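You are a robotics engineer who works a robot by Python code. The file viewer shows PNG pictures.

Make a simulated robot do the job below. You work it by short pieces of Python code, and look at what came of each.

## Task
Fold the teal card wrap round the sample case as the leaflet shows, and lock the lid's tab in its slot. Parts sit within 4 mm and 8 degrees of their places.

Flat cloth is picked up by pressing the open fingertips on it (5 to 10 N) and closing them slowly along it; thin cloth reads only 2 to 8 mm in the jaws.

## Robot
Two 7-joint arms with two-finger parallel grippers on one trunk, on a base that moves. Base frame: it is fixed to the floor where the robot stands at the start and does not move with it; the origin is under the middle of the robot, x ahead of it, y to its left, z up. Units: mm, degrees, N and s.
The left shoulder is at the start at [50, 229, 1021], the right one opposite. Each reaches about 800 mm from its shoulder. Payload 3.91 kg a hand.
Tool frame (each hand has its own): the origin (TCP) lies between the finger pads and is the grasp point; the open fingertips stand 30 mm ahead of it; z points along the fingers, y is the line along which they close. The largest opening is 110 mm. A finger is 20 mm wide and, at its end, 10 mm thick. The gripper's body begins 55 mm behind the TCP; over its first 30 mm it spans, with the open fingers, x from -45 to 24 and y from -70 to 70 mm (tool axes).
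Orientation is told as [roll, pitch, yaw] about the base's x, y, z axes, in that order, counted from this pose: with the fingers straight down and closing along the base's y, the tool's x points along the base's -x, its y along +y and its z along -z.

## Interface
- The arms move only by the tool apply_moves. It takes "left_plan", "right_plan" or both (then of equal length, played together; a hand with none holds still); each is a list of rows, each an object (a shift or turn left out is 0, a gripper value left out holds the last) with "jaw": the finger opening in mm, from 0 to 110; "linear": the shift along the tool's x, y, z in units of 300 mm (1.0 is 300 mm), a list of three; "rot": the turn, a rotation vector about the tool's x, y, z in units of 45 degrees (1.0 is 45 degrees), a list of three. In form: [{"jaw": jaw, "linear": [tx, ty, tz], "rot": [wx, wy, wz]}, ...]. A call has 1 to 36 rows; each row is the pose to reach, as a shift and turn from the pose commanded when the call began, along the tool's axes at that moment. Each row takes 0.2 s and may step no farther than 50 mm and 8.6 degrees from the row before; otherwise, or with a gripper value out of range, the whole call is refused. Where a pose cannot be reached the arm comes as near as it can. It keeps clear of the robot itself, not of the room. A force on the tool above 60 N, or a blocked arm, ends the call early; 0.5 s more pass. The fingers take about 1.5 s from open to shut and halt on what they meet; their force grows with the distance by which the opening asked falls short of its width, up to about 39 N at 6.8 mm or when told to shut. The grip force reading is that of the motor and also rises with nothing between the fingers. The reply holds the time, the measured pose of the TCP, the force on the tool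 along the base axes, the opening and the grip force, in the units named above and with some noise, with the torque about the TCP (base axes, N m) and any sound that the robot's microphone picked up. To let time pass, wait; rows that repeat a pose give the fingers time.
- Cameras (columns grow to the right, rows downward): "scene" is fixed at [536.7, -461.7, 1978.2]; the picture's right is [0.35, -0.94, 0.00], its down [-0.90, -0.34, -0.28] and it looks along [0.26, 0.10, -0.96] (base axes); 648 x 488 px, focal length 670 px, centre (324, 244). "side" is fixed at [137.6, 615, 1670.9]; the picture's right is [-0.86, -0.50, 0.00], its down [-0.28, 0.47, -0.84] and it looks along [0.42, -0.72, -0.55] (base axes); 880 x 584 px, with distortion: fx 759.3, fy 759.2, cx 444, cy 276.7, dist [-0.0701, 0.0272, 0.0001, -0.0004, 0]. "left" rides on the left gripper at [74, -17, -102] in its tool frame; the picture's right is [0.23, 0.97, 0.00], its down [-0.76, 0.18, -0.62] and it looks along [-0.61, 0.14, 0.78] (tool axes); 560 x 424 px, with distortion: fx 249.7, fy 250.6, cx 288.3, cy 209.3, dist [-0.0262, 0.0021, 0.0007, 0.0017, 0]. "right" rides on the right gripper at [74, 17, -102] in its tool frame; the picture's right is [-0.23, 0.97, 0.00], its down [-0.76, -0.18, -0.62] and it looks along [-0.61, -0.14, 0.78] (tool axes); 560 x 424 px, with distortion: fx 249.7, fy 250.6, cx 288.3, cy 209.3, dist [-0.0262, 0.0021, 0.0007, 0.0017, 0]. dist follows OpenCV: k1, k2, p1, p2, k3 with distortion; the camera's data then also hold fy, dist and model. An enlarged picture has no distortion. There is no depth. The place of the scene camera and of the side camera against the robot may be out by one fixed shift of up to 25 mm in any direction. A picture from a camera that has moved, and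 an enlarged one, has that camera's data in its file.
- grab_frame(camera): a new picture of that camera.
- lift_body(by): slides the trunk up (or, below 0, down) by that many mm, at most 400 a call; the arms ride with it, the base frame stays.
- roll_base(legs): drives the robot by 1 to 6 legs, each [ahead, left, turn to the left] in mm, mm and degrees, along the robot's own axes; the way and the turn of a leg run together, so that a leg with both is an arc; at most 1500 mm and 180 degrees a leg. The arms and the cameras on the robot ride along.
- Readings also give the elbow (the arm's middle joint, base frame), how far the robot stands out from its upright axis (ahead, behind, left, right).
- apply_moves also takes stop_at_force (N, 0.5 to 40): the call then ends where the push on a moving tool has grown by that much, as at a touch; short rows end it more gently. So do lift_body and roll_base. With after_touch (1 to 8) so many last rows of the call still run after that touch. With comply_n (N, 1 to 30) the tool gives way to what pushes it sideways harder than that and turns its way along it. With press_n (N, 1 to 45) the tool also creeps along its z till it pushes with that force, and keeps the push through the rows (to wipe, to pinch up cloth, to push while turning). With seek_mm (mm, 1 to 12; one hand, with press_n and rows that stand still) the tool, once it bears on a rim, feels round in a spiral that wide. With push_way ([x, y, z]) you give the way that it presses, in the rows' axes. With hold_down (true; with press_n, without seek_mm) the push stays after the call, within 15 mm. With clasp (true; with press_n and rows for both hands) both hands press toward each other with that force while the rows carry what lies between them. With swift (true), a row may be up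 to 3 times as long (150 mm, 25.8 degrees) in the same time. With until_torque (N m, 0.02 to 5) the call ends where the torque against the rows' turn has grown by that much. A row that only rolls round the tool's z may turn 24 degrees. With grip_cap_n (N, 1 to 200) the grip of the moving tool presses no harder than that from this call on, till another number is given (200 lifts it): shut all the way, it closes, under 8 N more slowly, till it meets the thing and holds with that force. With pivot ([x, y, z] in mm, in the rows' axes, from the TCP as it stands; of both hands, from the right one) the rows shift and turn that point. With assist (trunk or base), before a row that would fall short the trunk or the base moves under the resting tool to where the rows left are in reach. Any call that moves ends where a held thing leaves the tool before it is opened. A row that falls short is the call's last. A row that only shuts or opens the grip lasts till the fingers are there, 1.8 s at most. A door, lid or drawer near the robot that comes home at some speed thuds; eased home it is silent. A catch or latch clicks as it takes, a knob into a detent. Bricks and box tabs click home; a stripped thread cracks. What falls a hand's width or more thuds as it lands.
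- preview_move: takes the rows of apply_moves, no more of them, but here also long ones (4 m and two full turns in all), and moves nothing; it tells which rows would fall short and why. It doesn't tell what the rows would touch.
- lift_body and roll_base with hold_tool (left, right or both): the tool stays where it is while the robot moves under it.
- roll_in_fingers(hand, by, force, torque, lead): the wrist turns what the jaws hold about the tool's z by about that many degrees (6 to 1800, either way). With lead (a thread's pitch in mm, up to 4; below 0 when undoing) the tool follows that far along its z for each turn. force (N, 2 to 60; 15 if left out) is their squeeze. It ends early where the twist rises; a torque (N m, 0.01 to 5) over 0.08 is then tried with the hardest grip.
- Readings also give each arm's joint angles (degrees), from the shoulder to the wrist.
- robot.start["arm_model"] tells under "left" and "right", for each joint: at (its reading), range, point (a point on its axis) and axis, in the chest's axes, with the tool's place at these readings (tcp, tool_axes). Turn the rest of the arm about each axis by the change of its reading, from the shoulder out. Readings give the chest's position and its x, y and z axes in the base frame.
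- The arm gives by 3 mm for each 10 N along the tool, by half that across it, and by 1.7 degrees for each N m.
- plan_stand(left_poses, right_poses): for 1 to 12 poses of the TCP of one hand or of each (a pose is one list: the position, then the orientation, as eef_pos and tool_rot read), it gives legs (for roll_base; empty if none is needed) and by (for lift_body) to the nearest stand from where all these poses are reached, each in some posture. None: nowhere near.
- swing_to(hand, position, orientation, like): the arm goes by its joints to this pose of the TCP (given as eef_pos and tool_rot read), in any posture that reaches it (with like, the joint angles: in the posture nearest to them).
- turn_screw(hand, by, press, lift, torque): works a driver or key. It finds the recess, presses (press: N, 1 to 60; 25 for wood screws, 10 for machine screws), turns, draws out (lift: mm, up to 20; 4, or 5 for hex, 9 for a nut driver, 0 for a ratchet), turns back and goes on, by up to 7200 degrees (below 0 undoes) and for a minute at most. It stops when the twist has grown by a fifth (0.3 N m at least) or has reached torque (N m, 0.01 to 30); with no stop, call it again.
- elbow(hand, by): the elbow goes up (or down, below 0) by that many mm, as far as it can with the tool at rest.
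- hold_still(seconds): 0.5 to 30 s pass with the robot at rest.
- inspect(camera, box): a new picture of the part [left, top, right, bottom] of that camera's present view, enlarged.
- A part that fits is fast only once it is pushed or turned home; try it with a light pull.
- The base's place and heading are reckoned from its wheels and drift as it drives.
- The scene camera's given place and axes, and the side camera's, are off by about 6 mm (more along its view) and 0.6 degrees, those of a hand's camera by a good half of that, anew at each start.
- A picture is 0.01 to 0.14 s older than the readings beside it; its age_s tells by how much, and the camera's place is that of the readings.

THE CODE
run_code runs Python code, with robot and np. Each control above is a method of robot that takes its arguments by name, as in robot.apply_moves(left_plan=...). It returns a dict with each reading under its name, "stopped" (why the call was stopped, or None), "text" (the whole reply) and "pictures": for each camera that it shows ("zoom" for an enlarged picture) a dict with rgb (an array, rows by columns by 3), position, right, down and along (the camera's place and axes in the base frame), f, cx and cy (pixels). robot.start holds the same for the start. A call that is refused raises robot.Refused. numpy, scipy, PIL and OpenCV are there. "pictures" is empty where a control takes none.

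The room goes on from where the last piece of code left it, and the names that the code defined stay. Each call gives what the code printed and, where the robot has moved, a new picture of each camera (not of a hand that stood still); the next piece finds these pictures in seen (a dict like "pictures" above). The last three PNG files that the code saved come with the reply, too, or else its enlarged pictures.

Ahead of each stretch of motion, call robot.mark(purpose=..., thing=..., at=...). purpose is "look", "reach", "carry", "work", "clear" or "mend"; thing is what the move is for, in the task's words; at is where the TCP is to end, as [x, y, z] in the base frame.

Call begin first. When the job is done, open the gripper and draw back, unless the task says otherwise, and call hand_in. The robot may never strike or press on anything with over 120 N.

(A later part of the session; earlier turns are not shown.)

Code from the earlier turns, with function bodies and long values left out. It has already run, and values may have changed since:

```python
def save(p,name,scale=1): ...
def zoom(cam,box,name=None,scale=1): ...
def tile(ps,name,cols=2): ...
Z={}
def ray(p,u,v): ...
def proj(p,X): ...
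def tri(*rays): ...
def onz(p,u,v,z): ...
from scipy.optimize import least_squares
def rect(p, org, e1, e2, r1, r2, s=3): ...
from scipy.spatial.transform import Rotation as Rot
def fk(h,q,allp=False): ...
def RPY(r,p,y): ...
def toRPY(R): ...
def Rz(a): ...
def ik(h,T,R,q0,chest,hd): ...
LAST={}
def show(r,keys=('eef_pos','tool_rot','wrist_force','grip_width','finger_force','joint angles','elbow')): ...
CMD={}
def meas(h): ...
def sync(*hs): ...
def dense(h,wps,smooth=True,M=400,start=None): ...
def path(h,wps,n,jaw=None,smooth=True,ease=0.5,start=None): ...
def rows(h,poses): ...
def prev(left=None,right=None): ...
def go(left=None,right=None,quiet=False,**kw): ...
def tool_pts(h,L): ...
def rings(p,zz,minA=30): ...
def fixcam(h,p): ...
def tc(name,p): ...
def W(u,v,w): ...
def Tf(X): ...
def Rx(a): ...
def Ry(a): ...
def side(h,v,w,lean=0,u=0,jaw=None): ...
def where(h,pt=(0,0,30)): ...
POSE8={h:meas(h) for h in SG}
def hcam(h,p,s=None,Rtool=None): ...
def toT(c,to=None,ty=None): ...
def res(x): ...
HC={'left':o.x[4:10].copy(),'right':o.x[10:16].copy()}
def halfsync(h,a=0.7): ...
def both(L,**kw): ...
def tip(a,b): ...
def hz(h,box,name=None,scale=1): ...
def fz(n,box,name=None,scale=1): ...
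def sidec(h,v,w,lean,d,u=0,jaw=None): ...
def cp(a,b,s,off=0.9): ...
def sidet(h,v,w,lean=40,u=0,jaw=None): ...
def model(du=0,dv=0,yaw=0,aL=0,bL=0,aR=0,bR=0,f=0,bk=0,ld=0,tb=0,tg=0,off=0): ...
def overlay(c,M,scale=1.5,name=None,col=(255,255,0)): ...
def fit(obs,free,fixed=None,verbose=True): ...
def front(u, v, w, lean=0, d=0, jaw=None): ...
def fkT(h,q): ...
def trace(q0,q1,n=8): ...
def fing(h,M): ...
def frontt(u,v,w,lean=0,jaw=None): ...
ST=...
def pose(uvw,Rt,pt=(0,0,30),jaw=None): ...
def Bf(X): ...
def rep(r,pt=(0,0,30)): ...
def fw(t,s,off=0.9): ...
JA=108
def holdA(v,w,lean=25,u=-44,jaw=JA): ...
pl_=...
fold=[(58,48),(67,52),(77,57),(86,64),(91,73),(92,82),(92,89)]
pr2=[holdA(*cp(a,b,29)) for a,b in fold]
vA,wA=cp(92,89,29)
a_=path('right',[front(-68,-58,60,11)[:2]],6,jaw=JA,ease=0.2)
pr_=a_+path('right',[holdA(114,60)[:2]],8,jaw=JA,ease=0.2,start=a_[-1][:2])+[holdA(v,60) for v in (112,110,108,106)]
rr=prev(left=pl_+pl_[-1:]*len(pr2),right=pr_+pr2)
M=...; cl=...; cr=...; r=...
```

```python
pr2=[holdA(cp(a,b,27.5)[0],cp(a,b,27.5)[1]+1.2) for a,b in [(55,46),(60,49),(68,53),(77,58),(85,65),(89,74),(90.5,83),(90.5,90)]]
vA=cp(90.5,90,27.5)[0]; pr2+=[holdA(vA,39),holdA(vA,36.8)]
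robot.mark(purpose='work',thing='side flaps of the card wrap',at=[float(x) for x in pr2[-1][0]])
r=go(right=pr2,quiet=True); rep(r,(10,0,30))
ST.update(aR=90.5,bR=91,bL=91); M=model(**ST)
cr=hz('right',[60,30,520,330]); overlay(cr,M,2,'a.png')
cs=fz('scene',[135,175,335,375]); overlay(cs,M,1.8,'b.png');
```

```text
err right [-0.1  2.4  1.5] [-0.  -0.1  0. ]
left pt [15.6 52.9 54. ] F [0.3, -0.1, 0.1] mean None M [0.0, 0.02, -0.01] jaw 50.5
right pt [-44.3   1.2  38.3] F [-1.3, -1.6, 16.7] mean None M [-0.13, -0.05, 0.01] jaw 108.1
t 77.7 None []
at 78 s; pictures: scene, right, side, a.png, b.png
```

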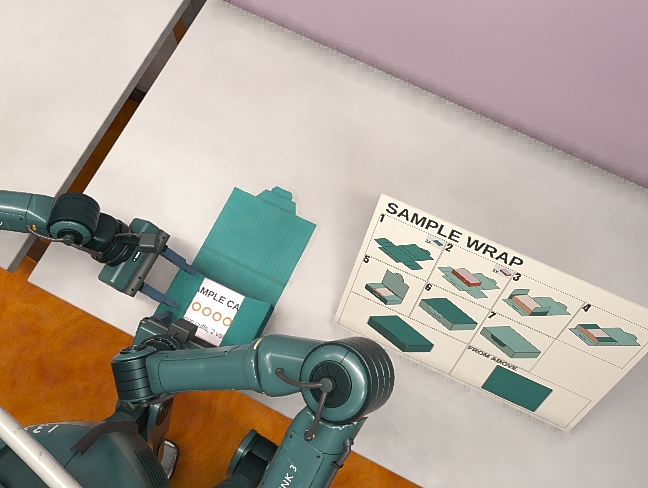

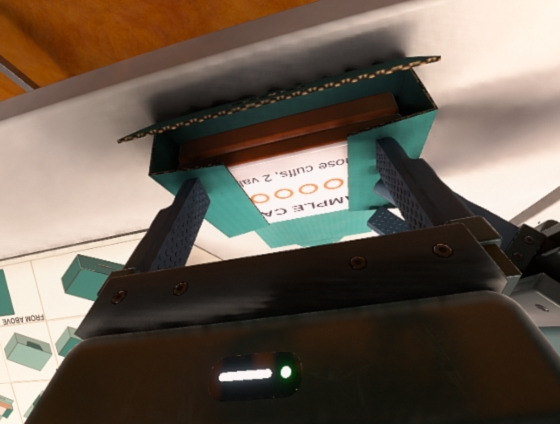

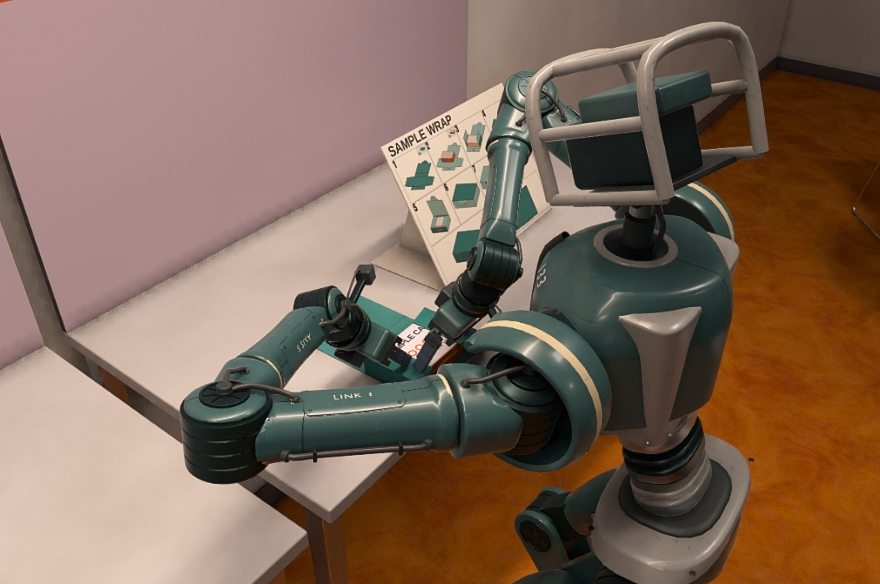

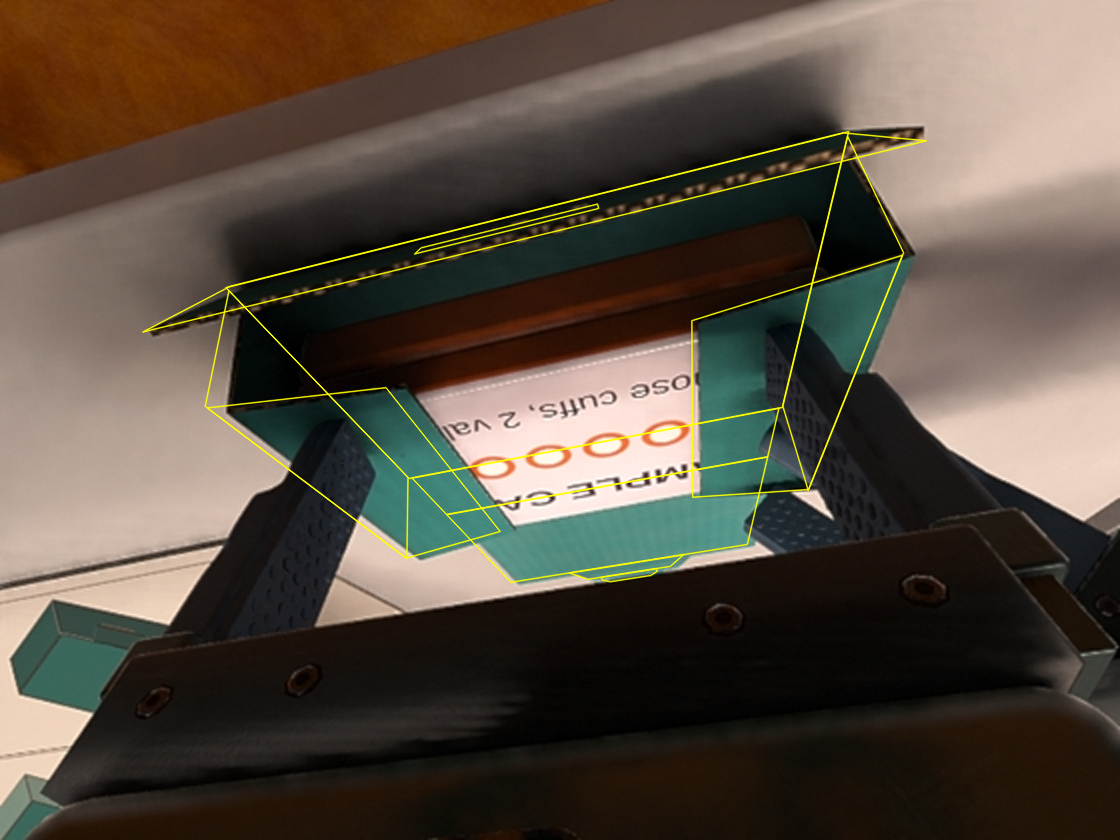

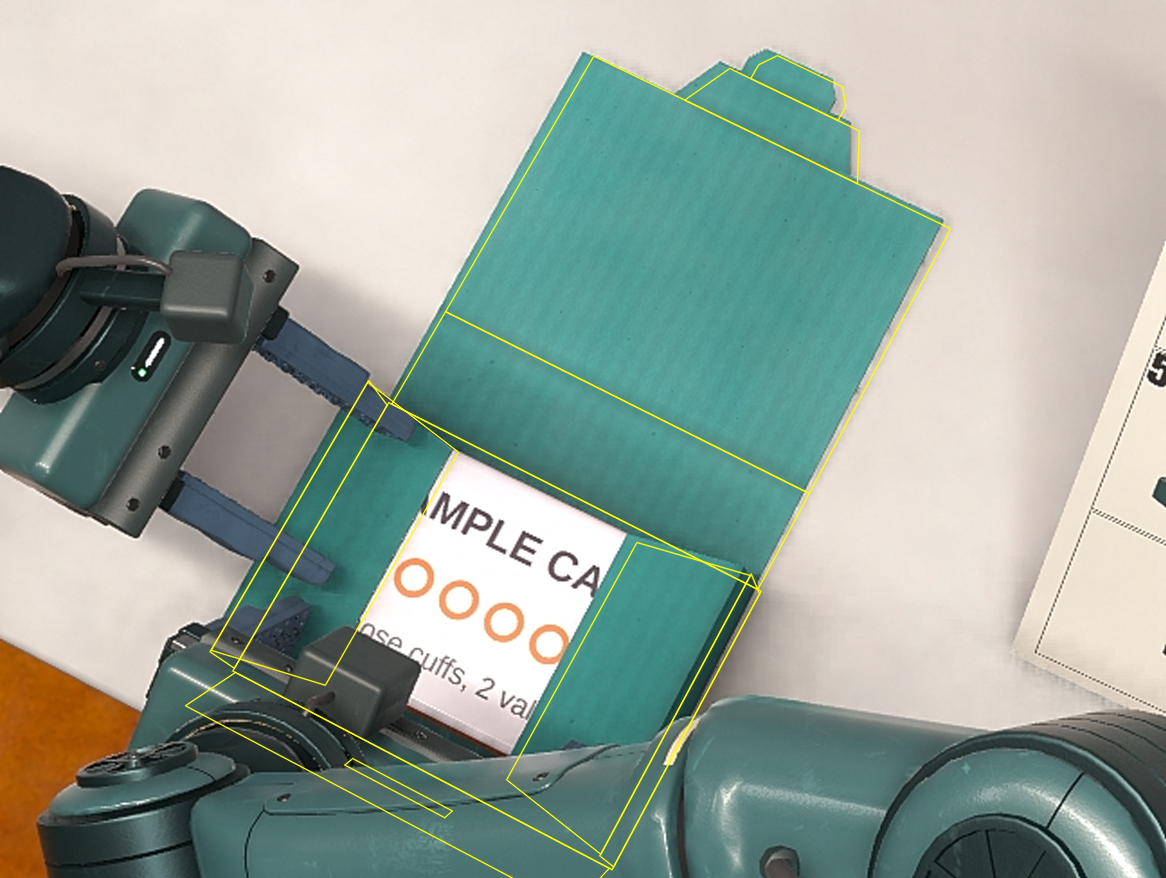

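```python
ST=fit([(cs,1.8,'lid',1,(584,52)),(cs,1.8,'lid',2,(943,219)),(cr,2,'front',1,(923,133)),(cr,2,'front',2,(150,331)),(cs,1.8,'flapR',1,(626,533)),(cs,1.8,'flapL',1,(453,451))],dict(du=-28,dv=0,yaw=0,aL=90,bL=90,aR=95,bR=85),{**ST,'off':0.9}); ST.pop('off')
def rear(u,v,w,tilt=2,J=110,d=0,lean=0,jaw=True):
    # left hand, fingers one behind the other along u; point = lower edge of the far finger's pad
    return pose((u,v,w),Rx(-lean)@Ry(tilt)@RPY(0,0,90),(0,-J/2,30-d),J if jaw else None)
pl_=path('left',[sidet('left',72,58,38,24)[:2],rear(185,45,62,2,lean=16)[:2],rear(255,4,25)[:2],rear(262,1,2)[:2]],16,jaw=110)
rr=prev(left=pl_)
if 'every row' in rr['text']:
    robot.mark(purpose='reach',thing="lid's tab",at=[float(x) for x in rear(257,1,0)[0]])
    r=go(left=pl_,quiet=True); rep(r,(0,-55,30))
    M=fing('left',model(**ST,off=0.9))
    cl=hz('left',[140,80,320,215]); overlay(cl,M,2,'a.png')
    cd=fz('side',[270,270,370,336]); overlay(cd,M,1.3,'b.png');
```

```text
{'du': -28.5, 'dv': -0.0, 'yaw': 0.6, 'aL': 91.1, 'bL': 87.8, 'aR': 94.2, 'bR': 76.2} res [-0.5  0.7 -0.3  1.   0.9  1.2 -0.3  1.8  0.   0.   0.   0. ]
preview: every row is in reach
  err left [-0.2  1.3  1.5] [-0.4  0.2 -0.4]
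left pt [261.5   1.7   3.4] F [0.7, -0.3, 0.0] mean None M [0.0, 0.0, 0.0] jaw 109.9
right pt [-35.7 -53.9  42.7] F [0.1, -1.0, 14.7] mean None M [-0.11, -0.02, -0.04] jaw 108.1
t 81.3 None []
at 81 s; pictures: scene, left, side, a.png, b.png
```

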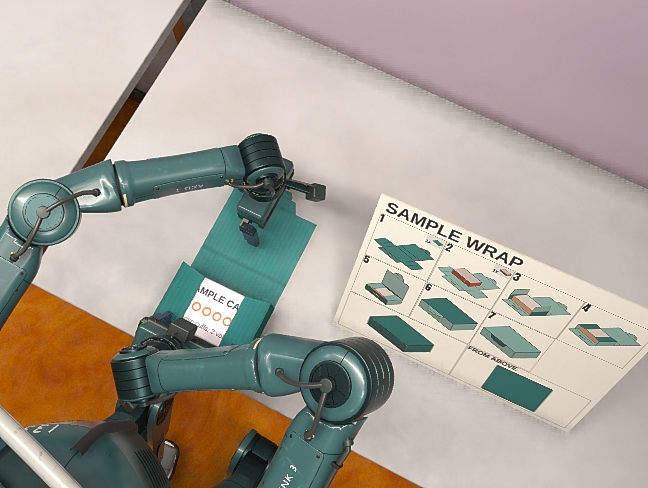

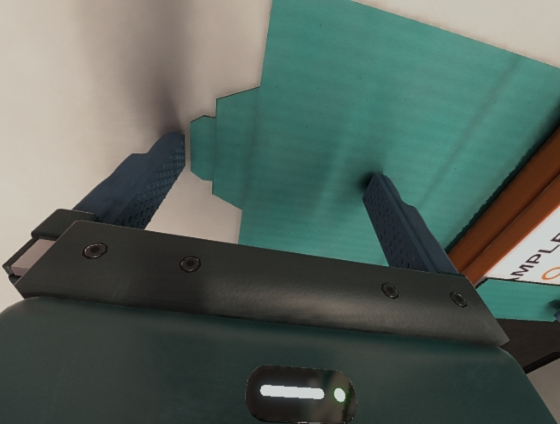

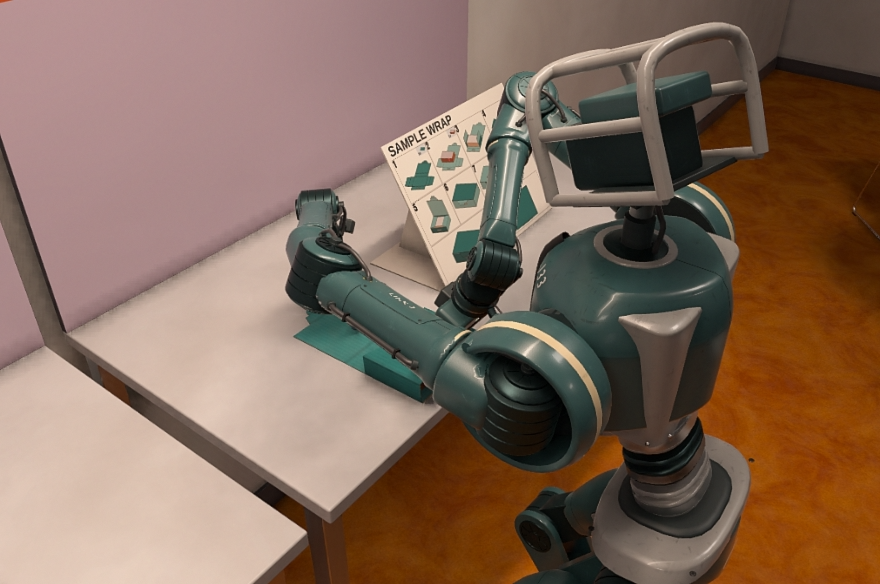

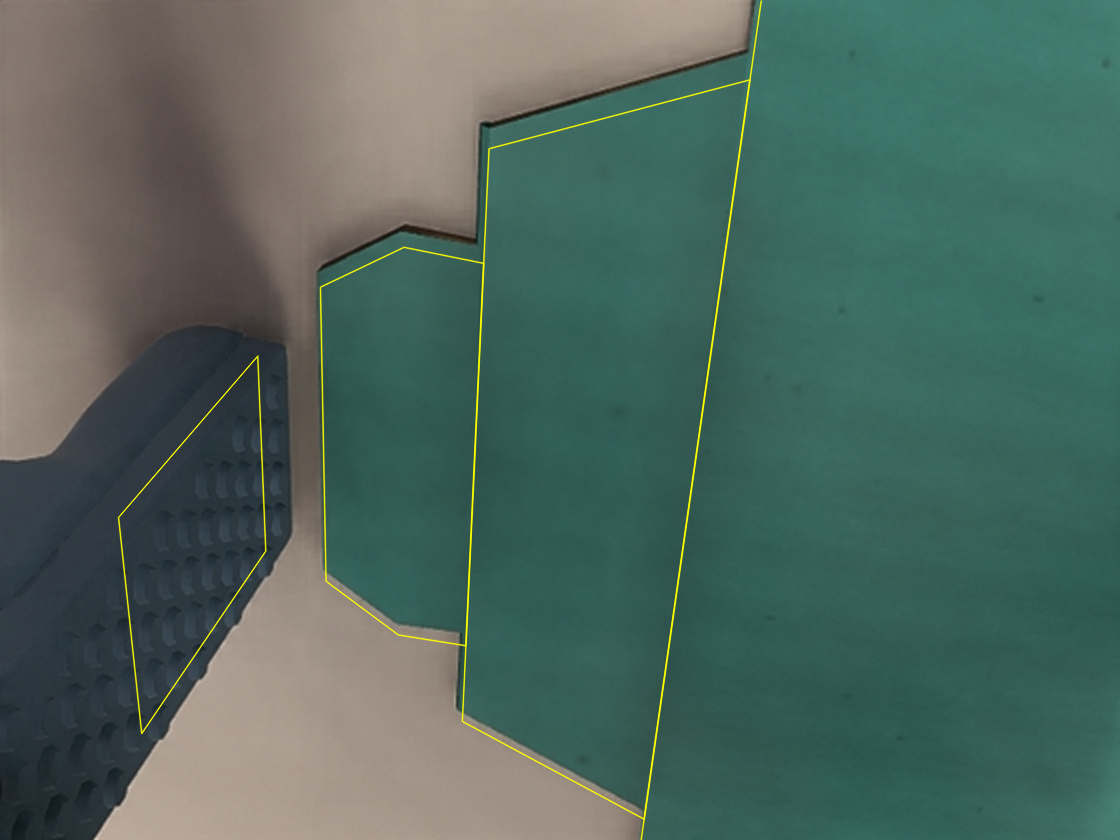

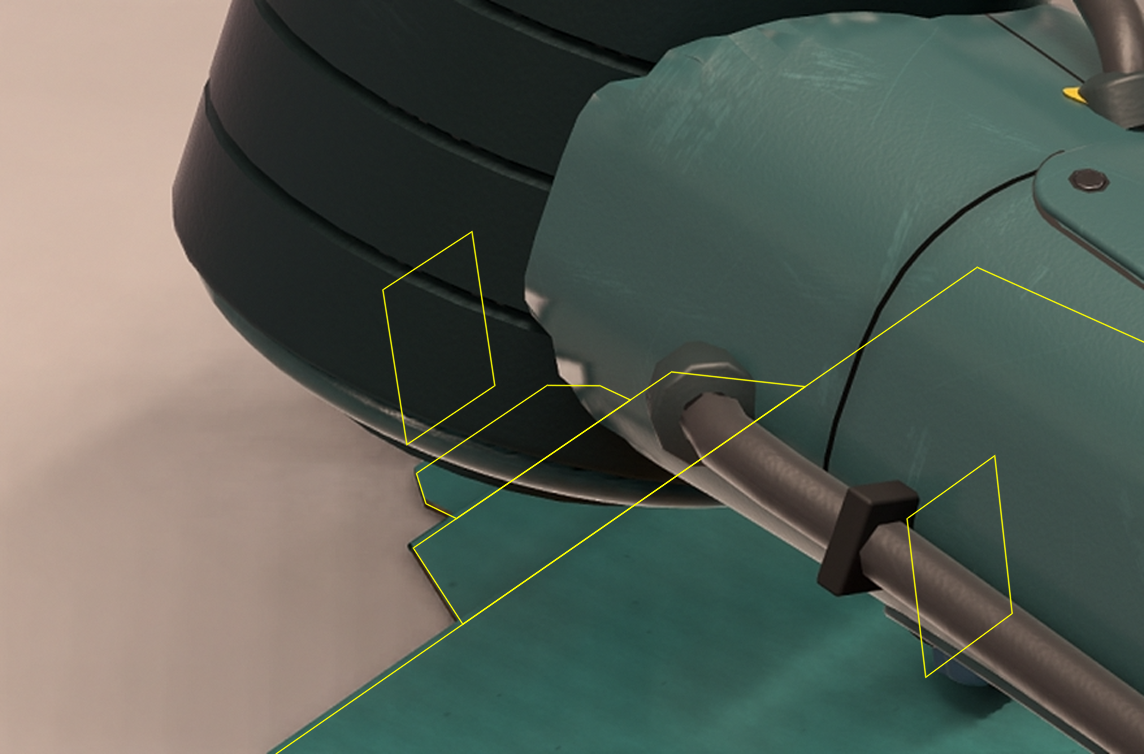

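```python
CIT={}
for h,k in (('left','l8'),('right','r8')):
    p,R=POSE8[h]; c=hcam(h,Z[k],HC[h],R); CIT[h]=(R.T@(c['position']-p),np.array([c['right'],c['down'],c['along']])@R)
def tool_from_cam(h,c):
    A=np.array([c['right'],c['down'],c['along']]); R=A.T@CIT[h][1]; return c['position']-R@CIT[h][0],R
def pnp(c,X,uv,sc,sp=2.0,sr=0.3):
    def mk(s):
        a=np.array([c['right'],c['down'],c['along']])@Rot.from_rotvec(np.radians(s[3:])).as_matrix().T; d=dict(c); d.update(position=c['position']+s[:3],right=a[0],down=a[1],along=a[2]); return d
    X=np.array(X); dd=((X-c['position'])@c['along'])[:,None]/c['f']
    o=least_squares(lambda s:np.r_[((proj(mk(s),X)-np.array(uv)/sc)*dd).ravel()/0.3,s[:3]/sp,s[3:]/sr],np.zeros(6)); print('pnp',np.round(o.x,2).tolist(),'max res mm',round(np.abs(o.fun[:-6]).max()*0.3,2))
    return mk(o.x)
def fing2(h,c,M):
    p,R=tool_from_cam(h,c); j=LAST[h+'_grip_width']/2+1
    for s in (1,-1): M['f%s%d'%(h,s)]=np.array([p+R@[x,s*j,z] for x,z in ((10,0),(10,30),(-10,30),(-10,0))])
    return M
M=model(**ST,off=0.9)
c2=pnp(cl,[M['tongue'][3],M['tongue'][2],M['tab'][3],M['tab'][0],M['tongue'][4],M['tongue'][1]],[(317,272),(324,570),(748,53),(645,811),(403,231),(399,624)],2)
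p,R=tool_from_cam('left',c2); print(Bf(p+R@[0,-55,30]),Bf(p+R@[0,55,30]))
overlay(c2,fing2('left',c2,M),2,'a.png');
```

```text
pnp [-0.28, 1.8, -0.51, -0.01, 0.03, -0.22] max res mm 0.38
[259.2   2.    2. ] [149.3   2.8   6.3]
at 81 s; pictures: a.png
```

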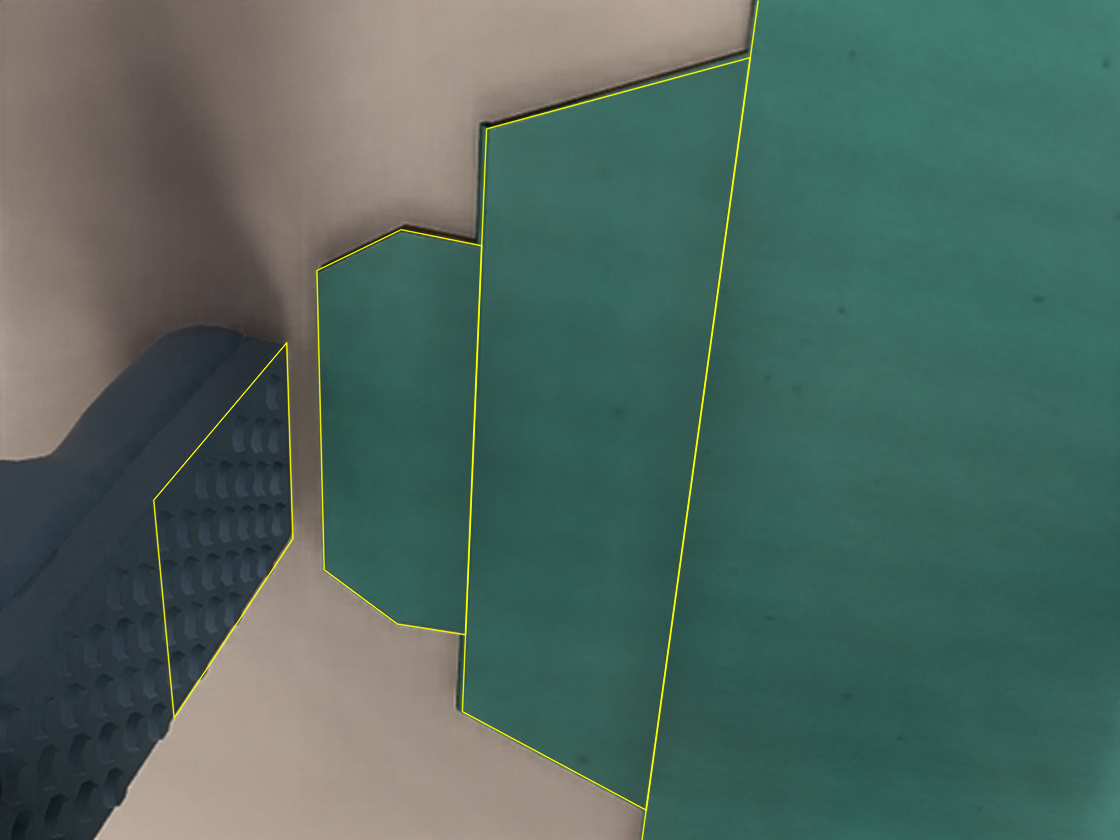

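```python
CMD['left']=rear(259.3,2,2.2)[:2]
robot.mark(purpose='work',thing="tongue of the lid's tab",at=[float(x) for x in rear(236,1,6)[0]])
r=go(left=[rear(259,1.5,0.6),rear(258.3,1,-0.8),rear(256.5,1,-1.1),rear(255.2,1,-1.1)],quiet=True); rep(r,(0,-55,30))
cl=hz('left',[140,80,320,215],'a.png',2)
```

```text
err left [ 3.8 -0.4  0.8] [-0.5 -0.2 -0.2]
left pt [259.2   0.5  -0.1] F [4.0, -0.8, 0.0] mean None M [-0.03, -0.13, -0.05] jaw 109.9
right pt [-34.5 -55.1  43.3] F [-1.0, -0.6, 15.7] mean None M [-0.13, -0.02, -0.04] jaw 108.1
t 82.3 None []
at 82 s; pictures: scene, side, a.png
```

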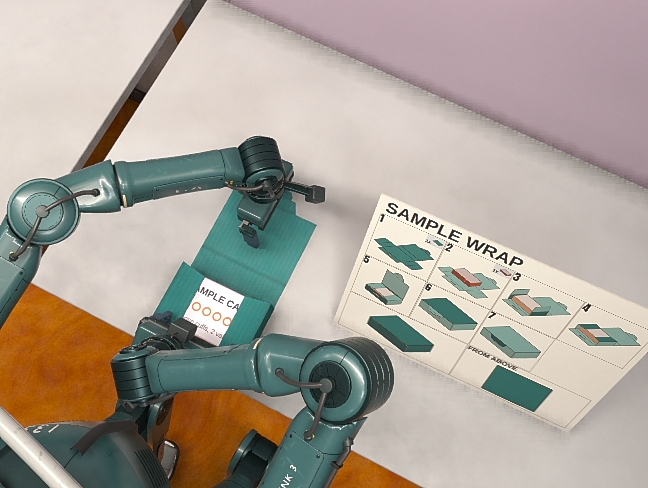

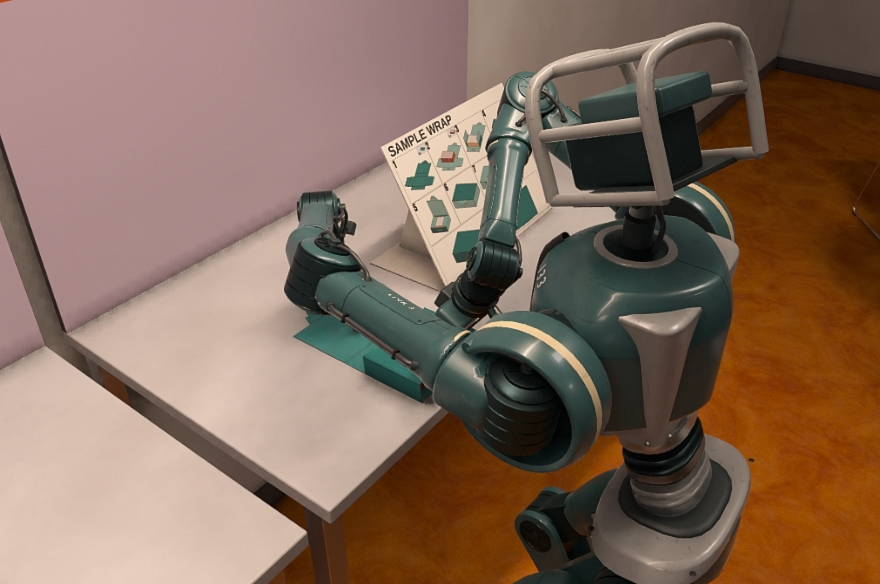

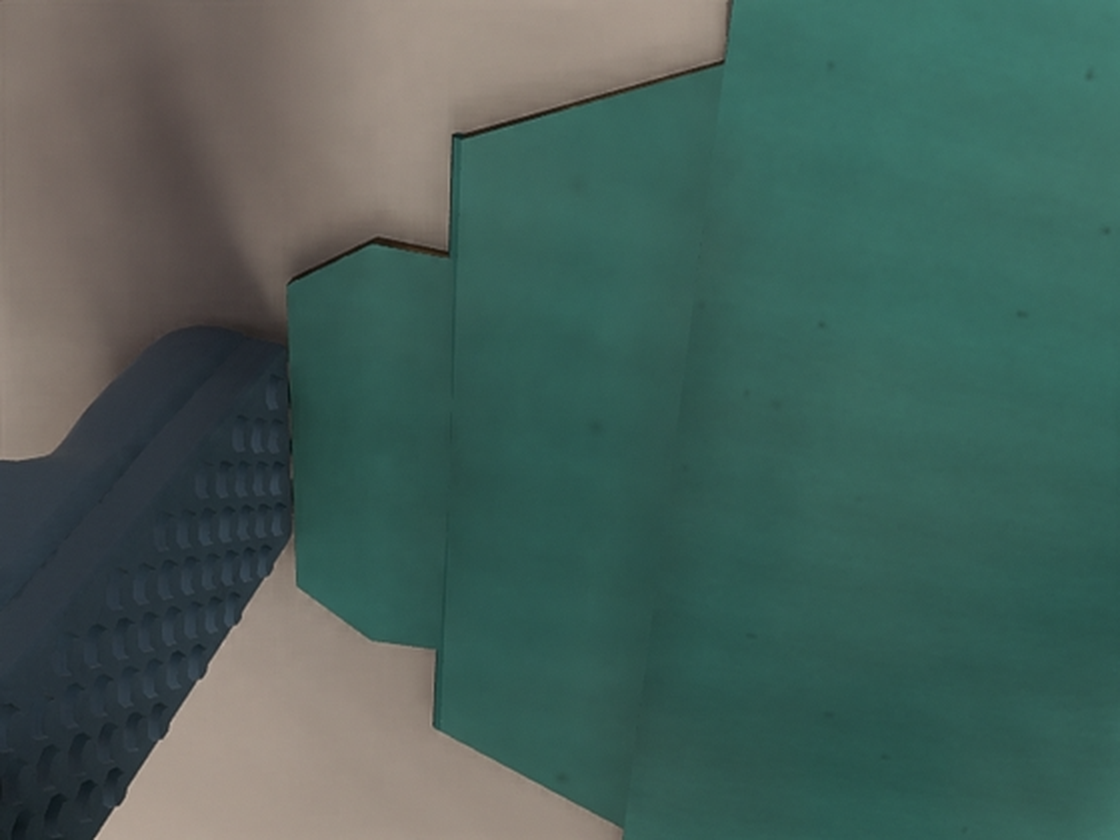

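```python
M=model(**ST,off=0.9)
c2=pnp(cl,[M['tongue'][3],M['tongue'][2],M['tab'][3],M['tab'][0],M['tongue'][4],M['tongue'][1]],[(288,285),(297,586),(723,64),(623,829),(378,243),(373,641)],2)
p,R=tool_from_cam('left',c2); print(Bf(p+R@[0,-55,30]),Bf(p+R@[0,55,30]))
p,R=tool_from_cam('left',cl); print(Bf(p+R@[0,-55,30]),Bf(p+R@[0,55,30]))
zoom('left',[160,115,230,168],'a.png',2); zoom('left',[340,160,410,213],'b.png',1.3);
```

```text
pnp [-0.78, 1.08, -2.18, -0.18, 0.09, -0.11] max res mm 0.48
[257.3   1.3  -0.3] [147.4   1.8   3.4]
[258.2   0.7   2.1] [148.2   1.    5.7]
at 82 s; pictures: a.png, b.png
```

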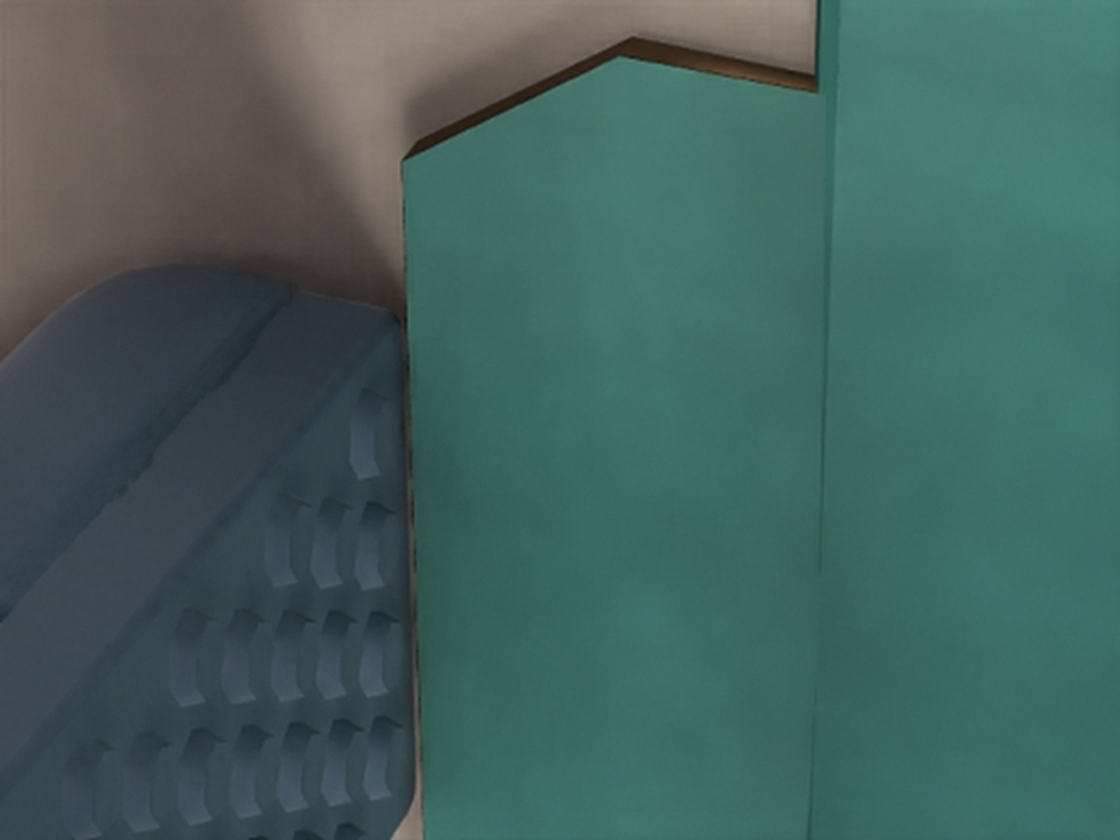

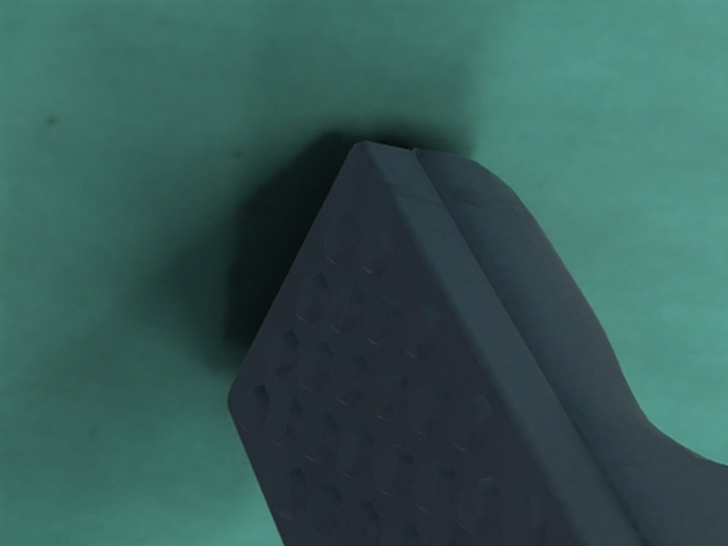

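```python
UT=243.7
pl_=[rear(UT+11.4*np.cos(np.radians(t)),1,-0.9+11.4*np.sin(np.radians(t))) for t in (6,15,25,35,45)]+[rear(UT+x,1,w) for x,w in ((5.5,8.0),(2.8,8.6),(0,9.0))]
r=go(left=pl_,quiet=True); rep(r,(0,-55,30))
cl=hz('left',[140,80,320,215]); overlay(cl,model(**ST,tg=88),2,'a.png');
```

```text
err left [ 9.9 -0.   2.6] [-0.4 -1.6  0.2]
left pt [254.4   2.   13.2] F [16.0, -1.4, 0.7] mean None M [-0.02, -0.53, 0.01] jaw 110.0
right pt [-39.9 -55.1  43.5] F [-9.0, 0.7, 14.9] mean None M [-0.05, 0.27, -0.02] jaw 108.1
t 84.3 None []
at 84 s; pictures: scene, right, left, side, a.png
```

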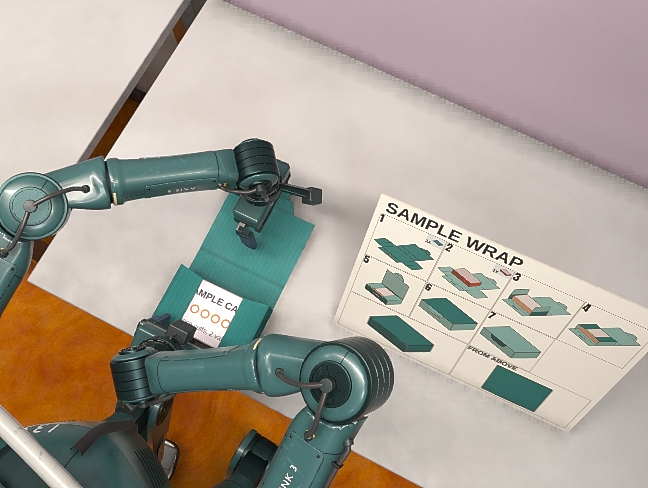

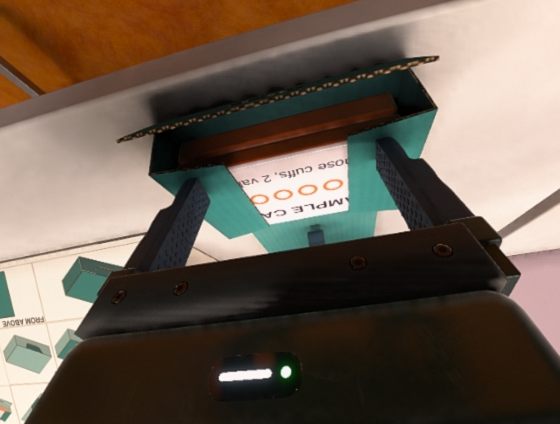

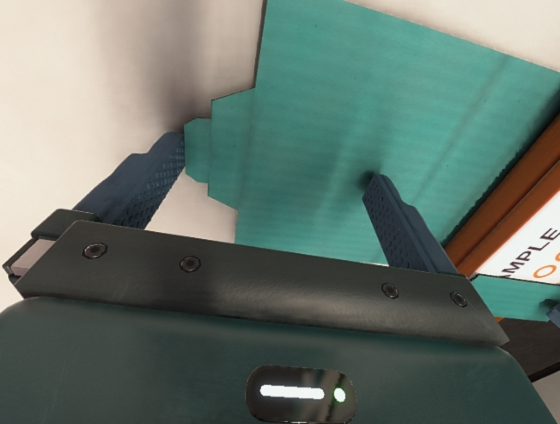

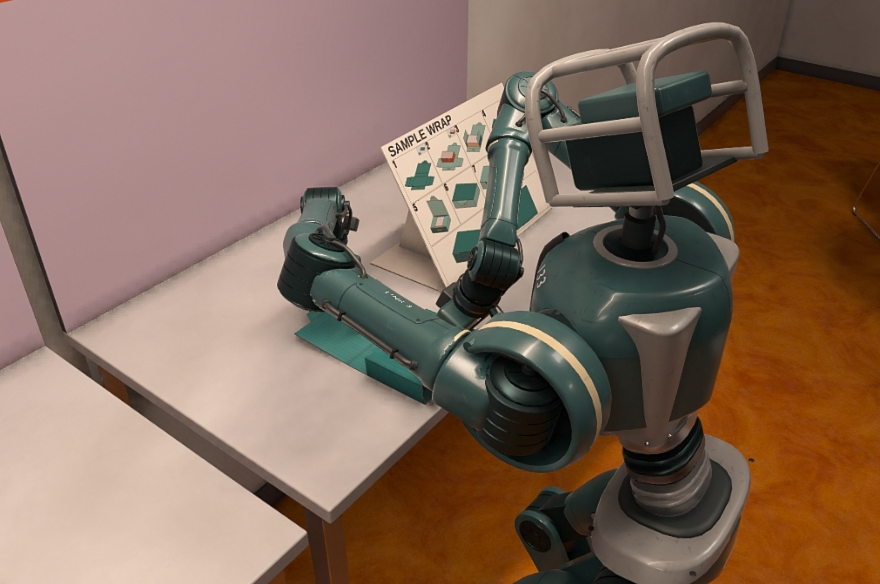

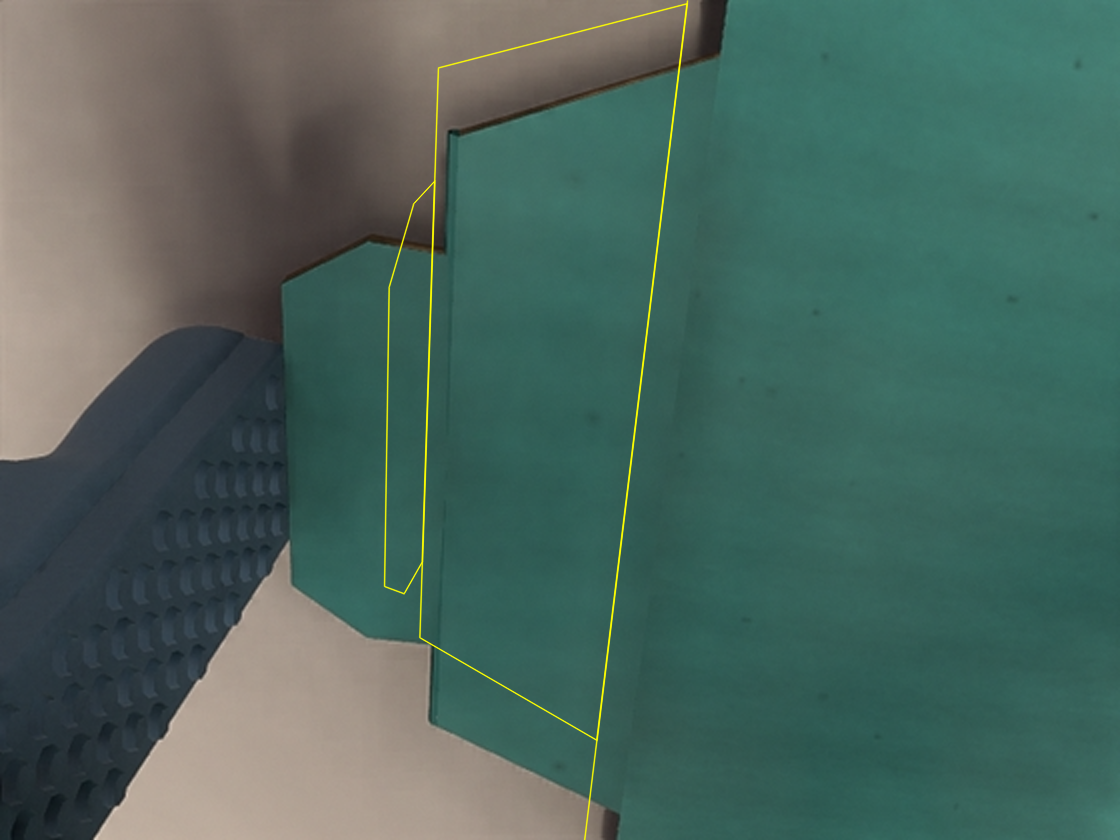

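```python
cd=fz('side',[280,300,440,406],'a.png',1.6); cs=fz('scene',[165,170,335,340],'b.png',1.8); clf=hz('left',[150,0,560,308],'c.png',2.2)
```

```text
at 84 s; pictures: a.png, b.png, c.png
```

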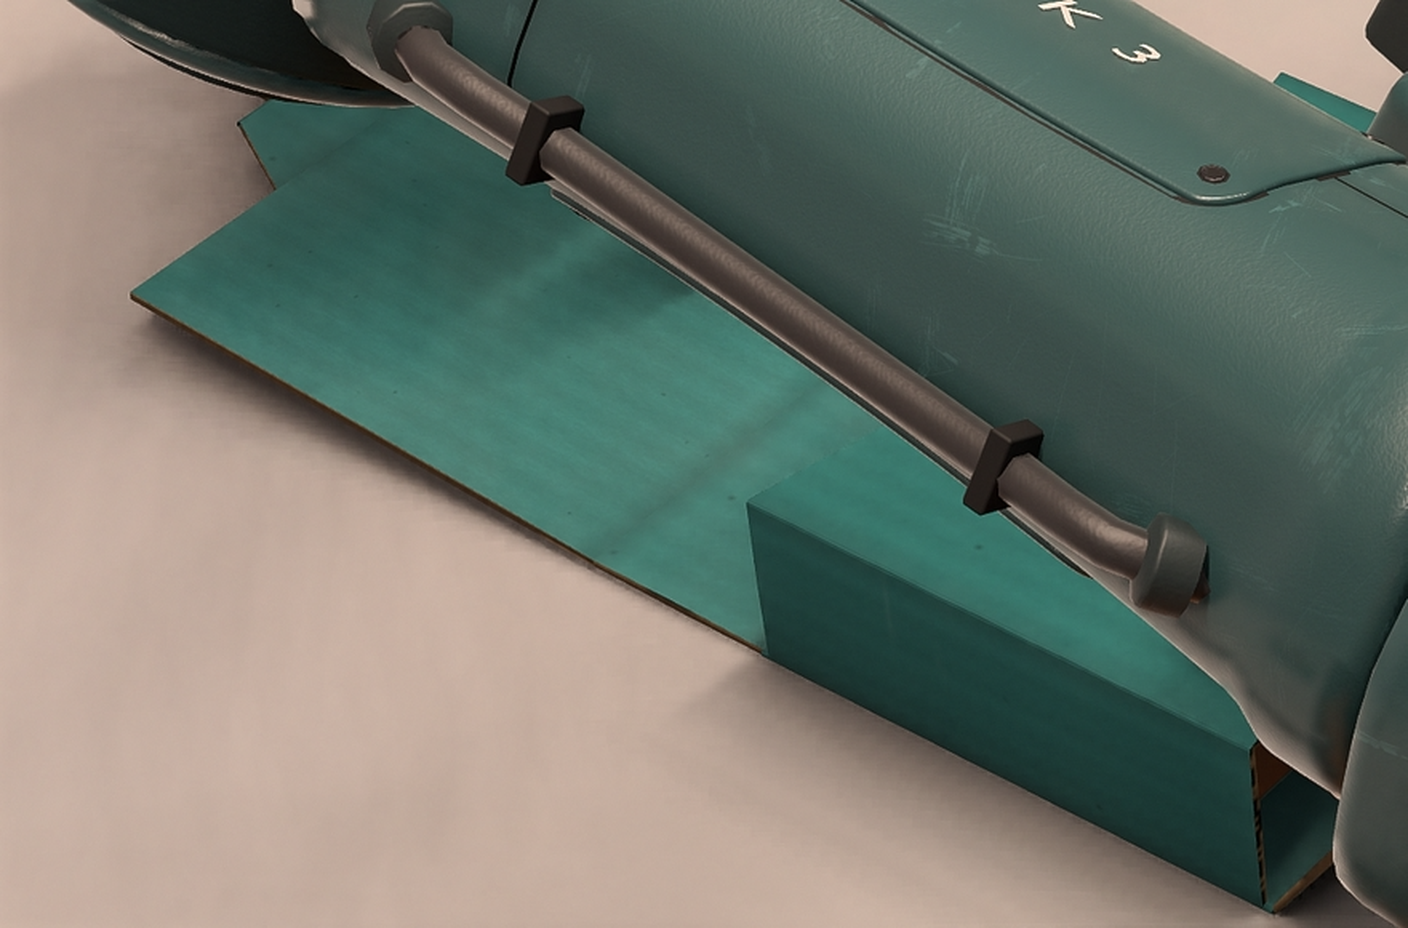

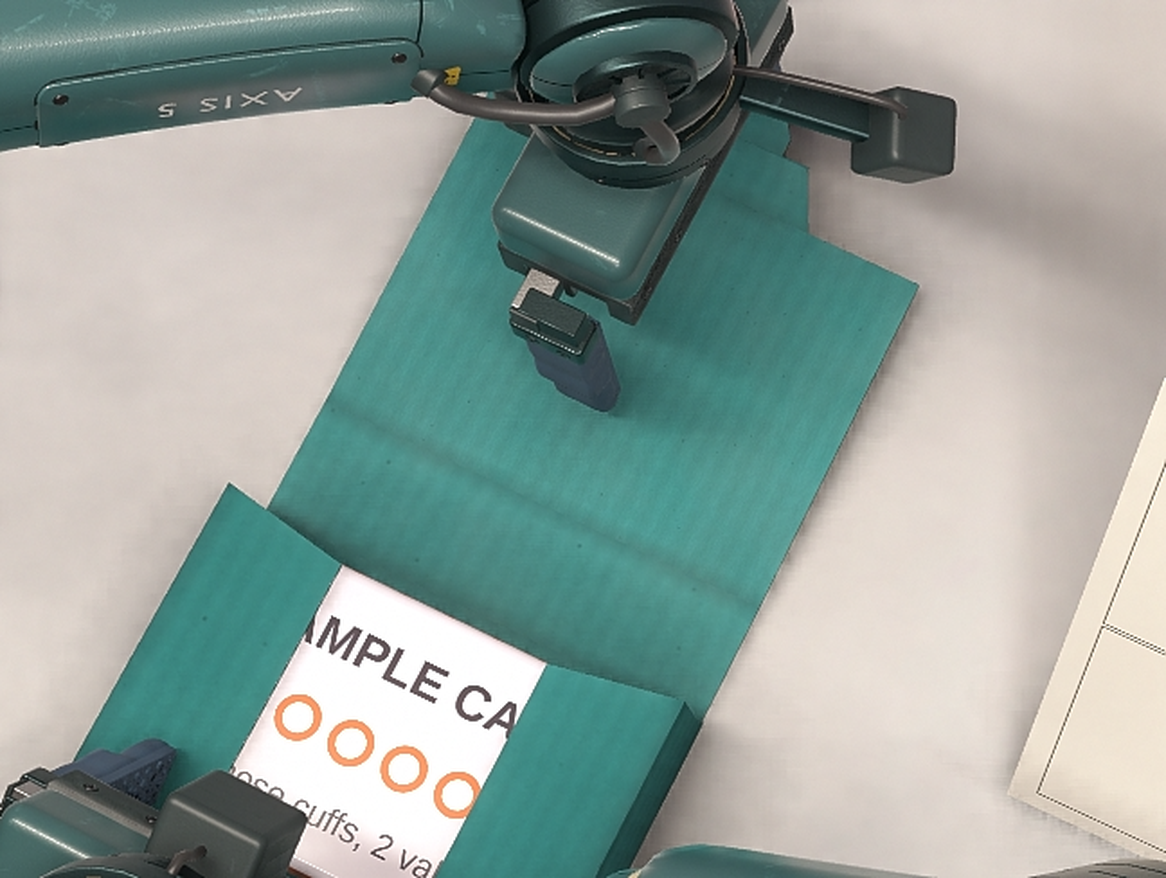

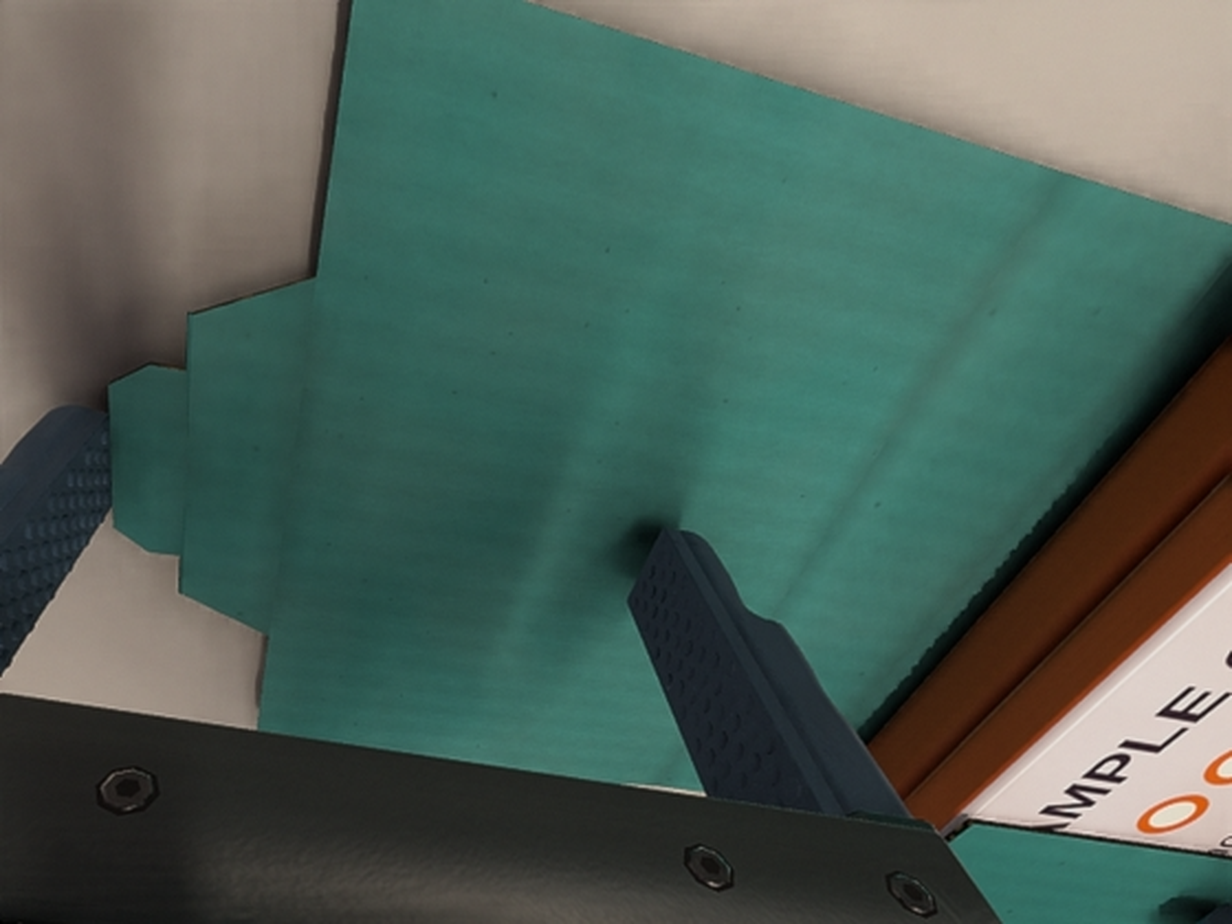

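```python
S2=fit([(cd,1.6,'lid',1,(130,294)),(cd,1.6,'tab',1,(238,123)),(cd,1.6,'tab',0,(276,188)),(cd,1.6,'lid',0,(597,563)),(cd,1.6,'back',0,(766,650)),(cd,1.6,'wallL',3,(1266,906)),
(cs,1.8,'lid',2,(918,285)),(cs,1.8,'tab',2,(808,169)),(cs,1.8,'tab',3,(808,232)),(cs,1.8,'back',3,(703,722)),
(cl,2,'tongue',3,(283,284)),(cl,2,'tongue',2,(292,584)),(cl,2,'tab',3,(719,56)),(cl,2,'tab',0,(619,813)),(cl,2,'tab',2,(457,134)),(cl,2,'tab',1,(438,725))],dict(du=-32,dv=0,yaw=0.6,bk=0,ld=5,tb=0,tg=0),{**ST,'off':0.9})
overlay(cd,model(**S2),1.6,'a.png');
```

```text
{'du': -32.1, 'dv': -0.3, 'yaw': 1.1, 'bk': -0.4, 'ld': 5.1, 'tb': 0.6, 'tg': -1.2} res [ 0.2 -0.2  0.3  0.1  0.6  0.2 -0.5  0.  -0.2 -0.4  0.5  0.2  0.5 -0.1 -0.1  0.  -0.2  0.5 -0.2 -0.2 -0.3 -0.1 -0.1 -0.  -0.1  0.6  0.3  0.1 -0.4  0.4 -0.4
 -0.3]
at 84 s; pictures: a.png
```

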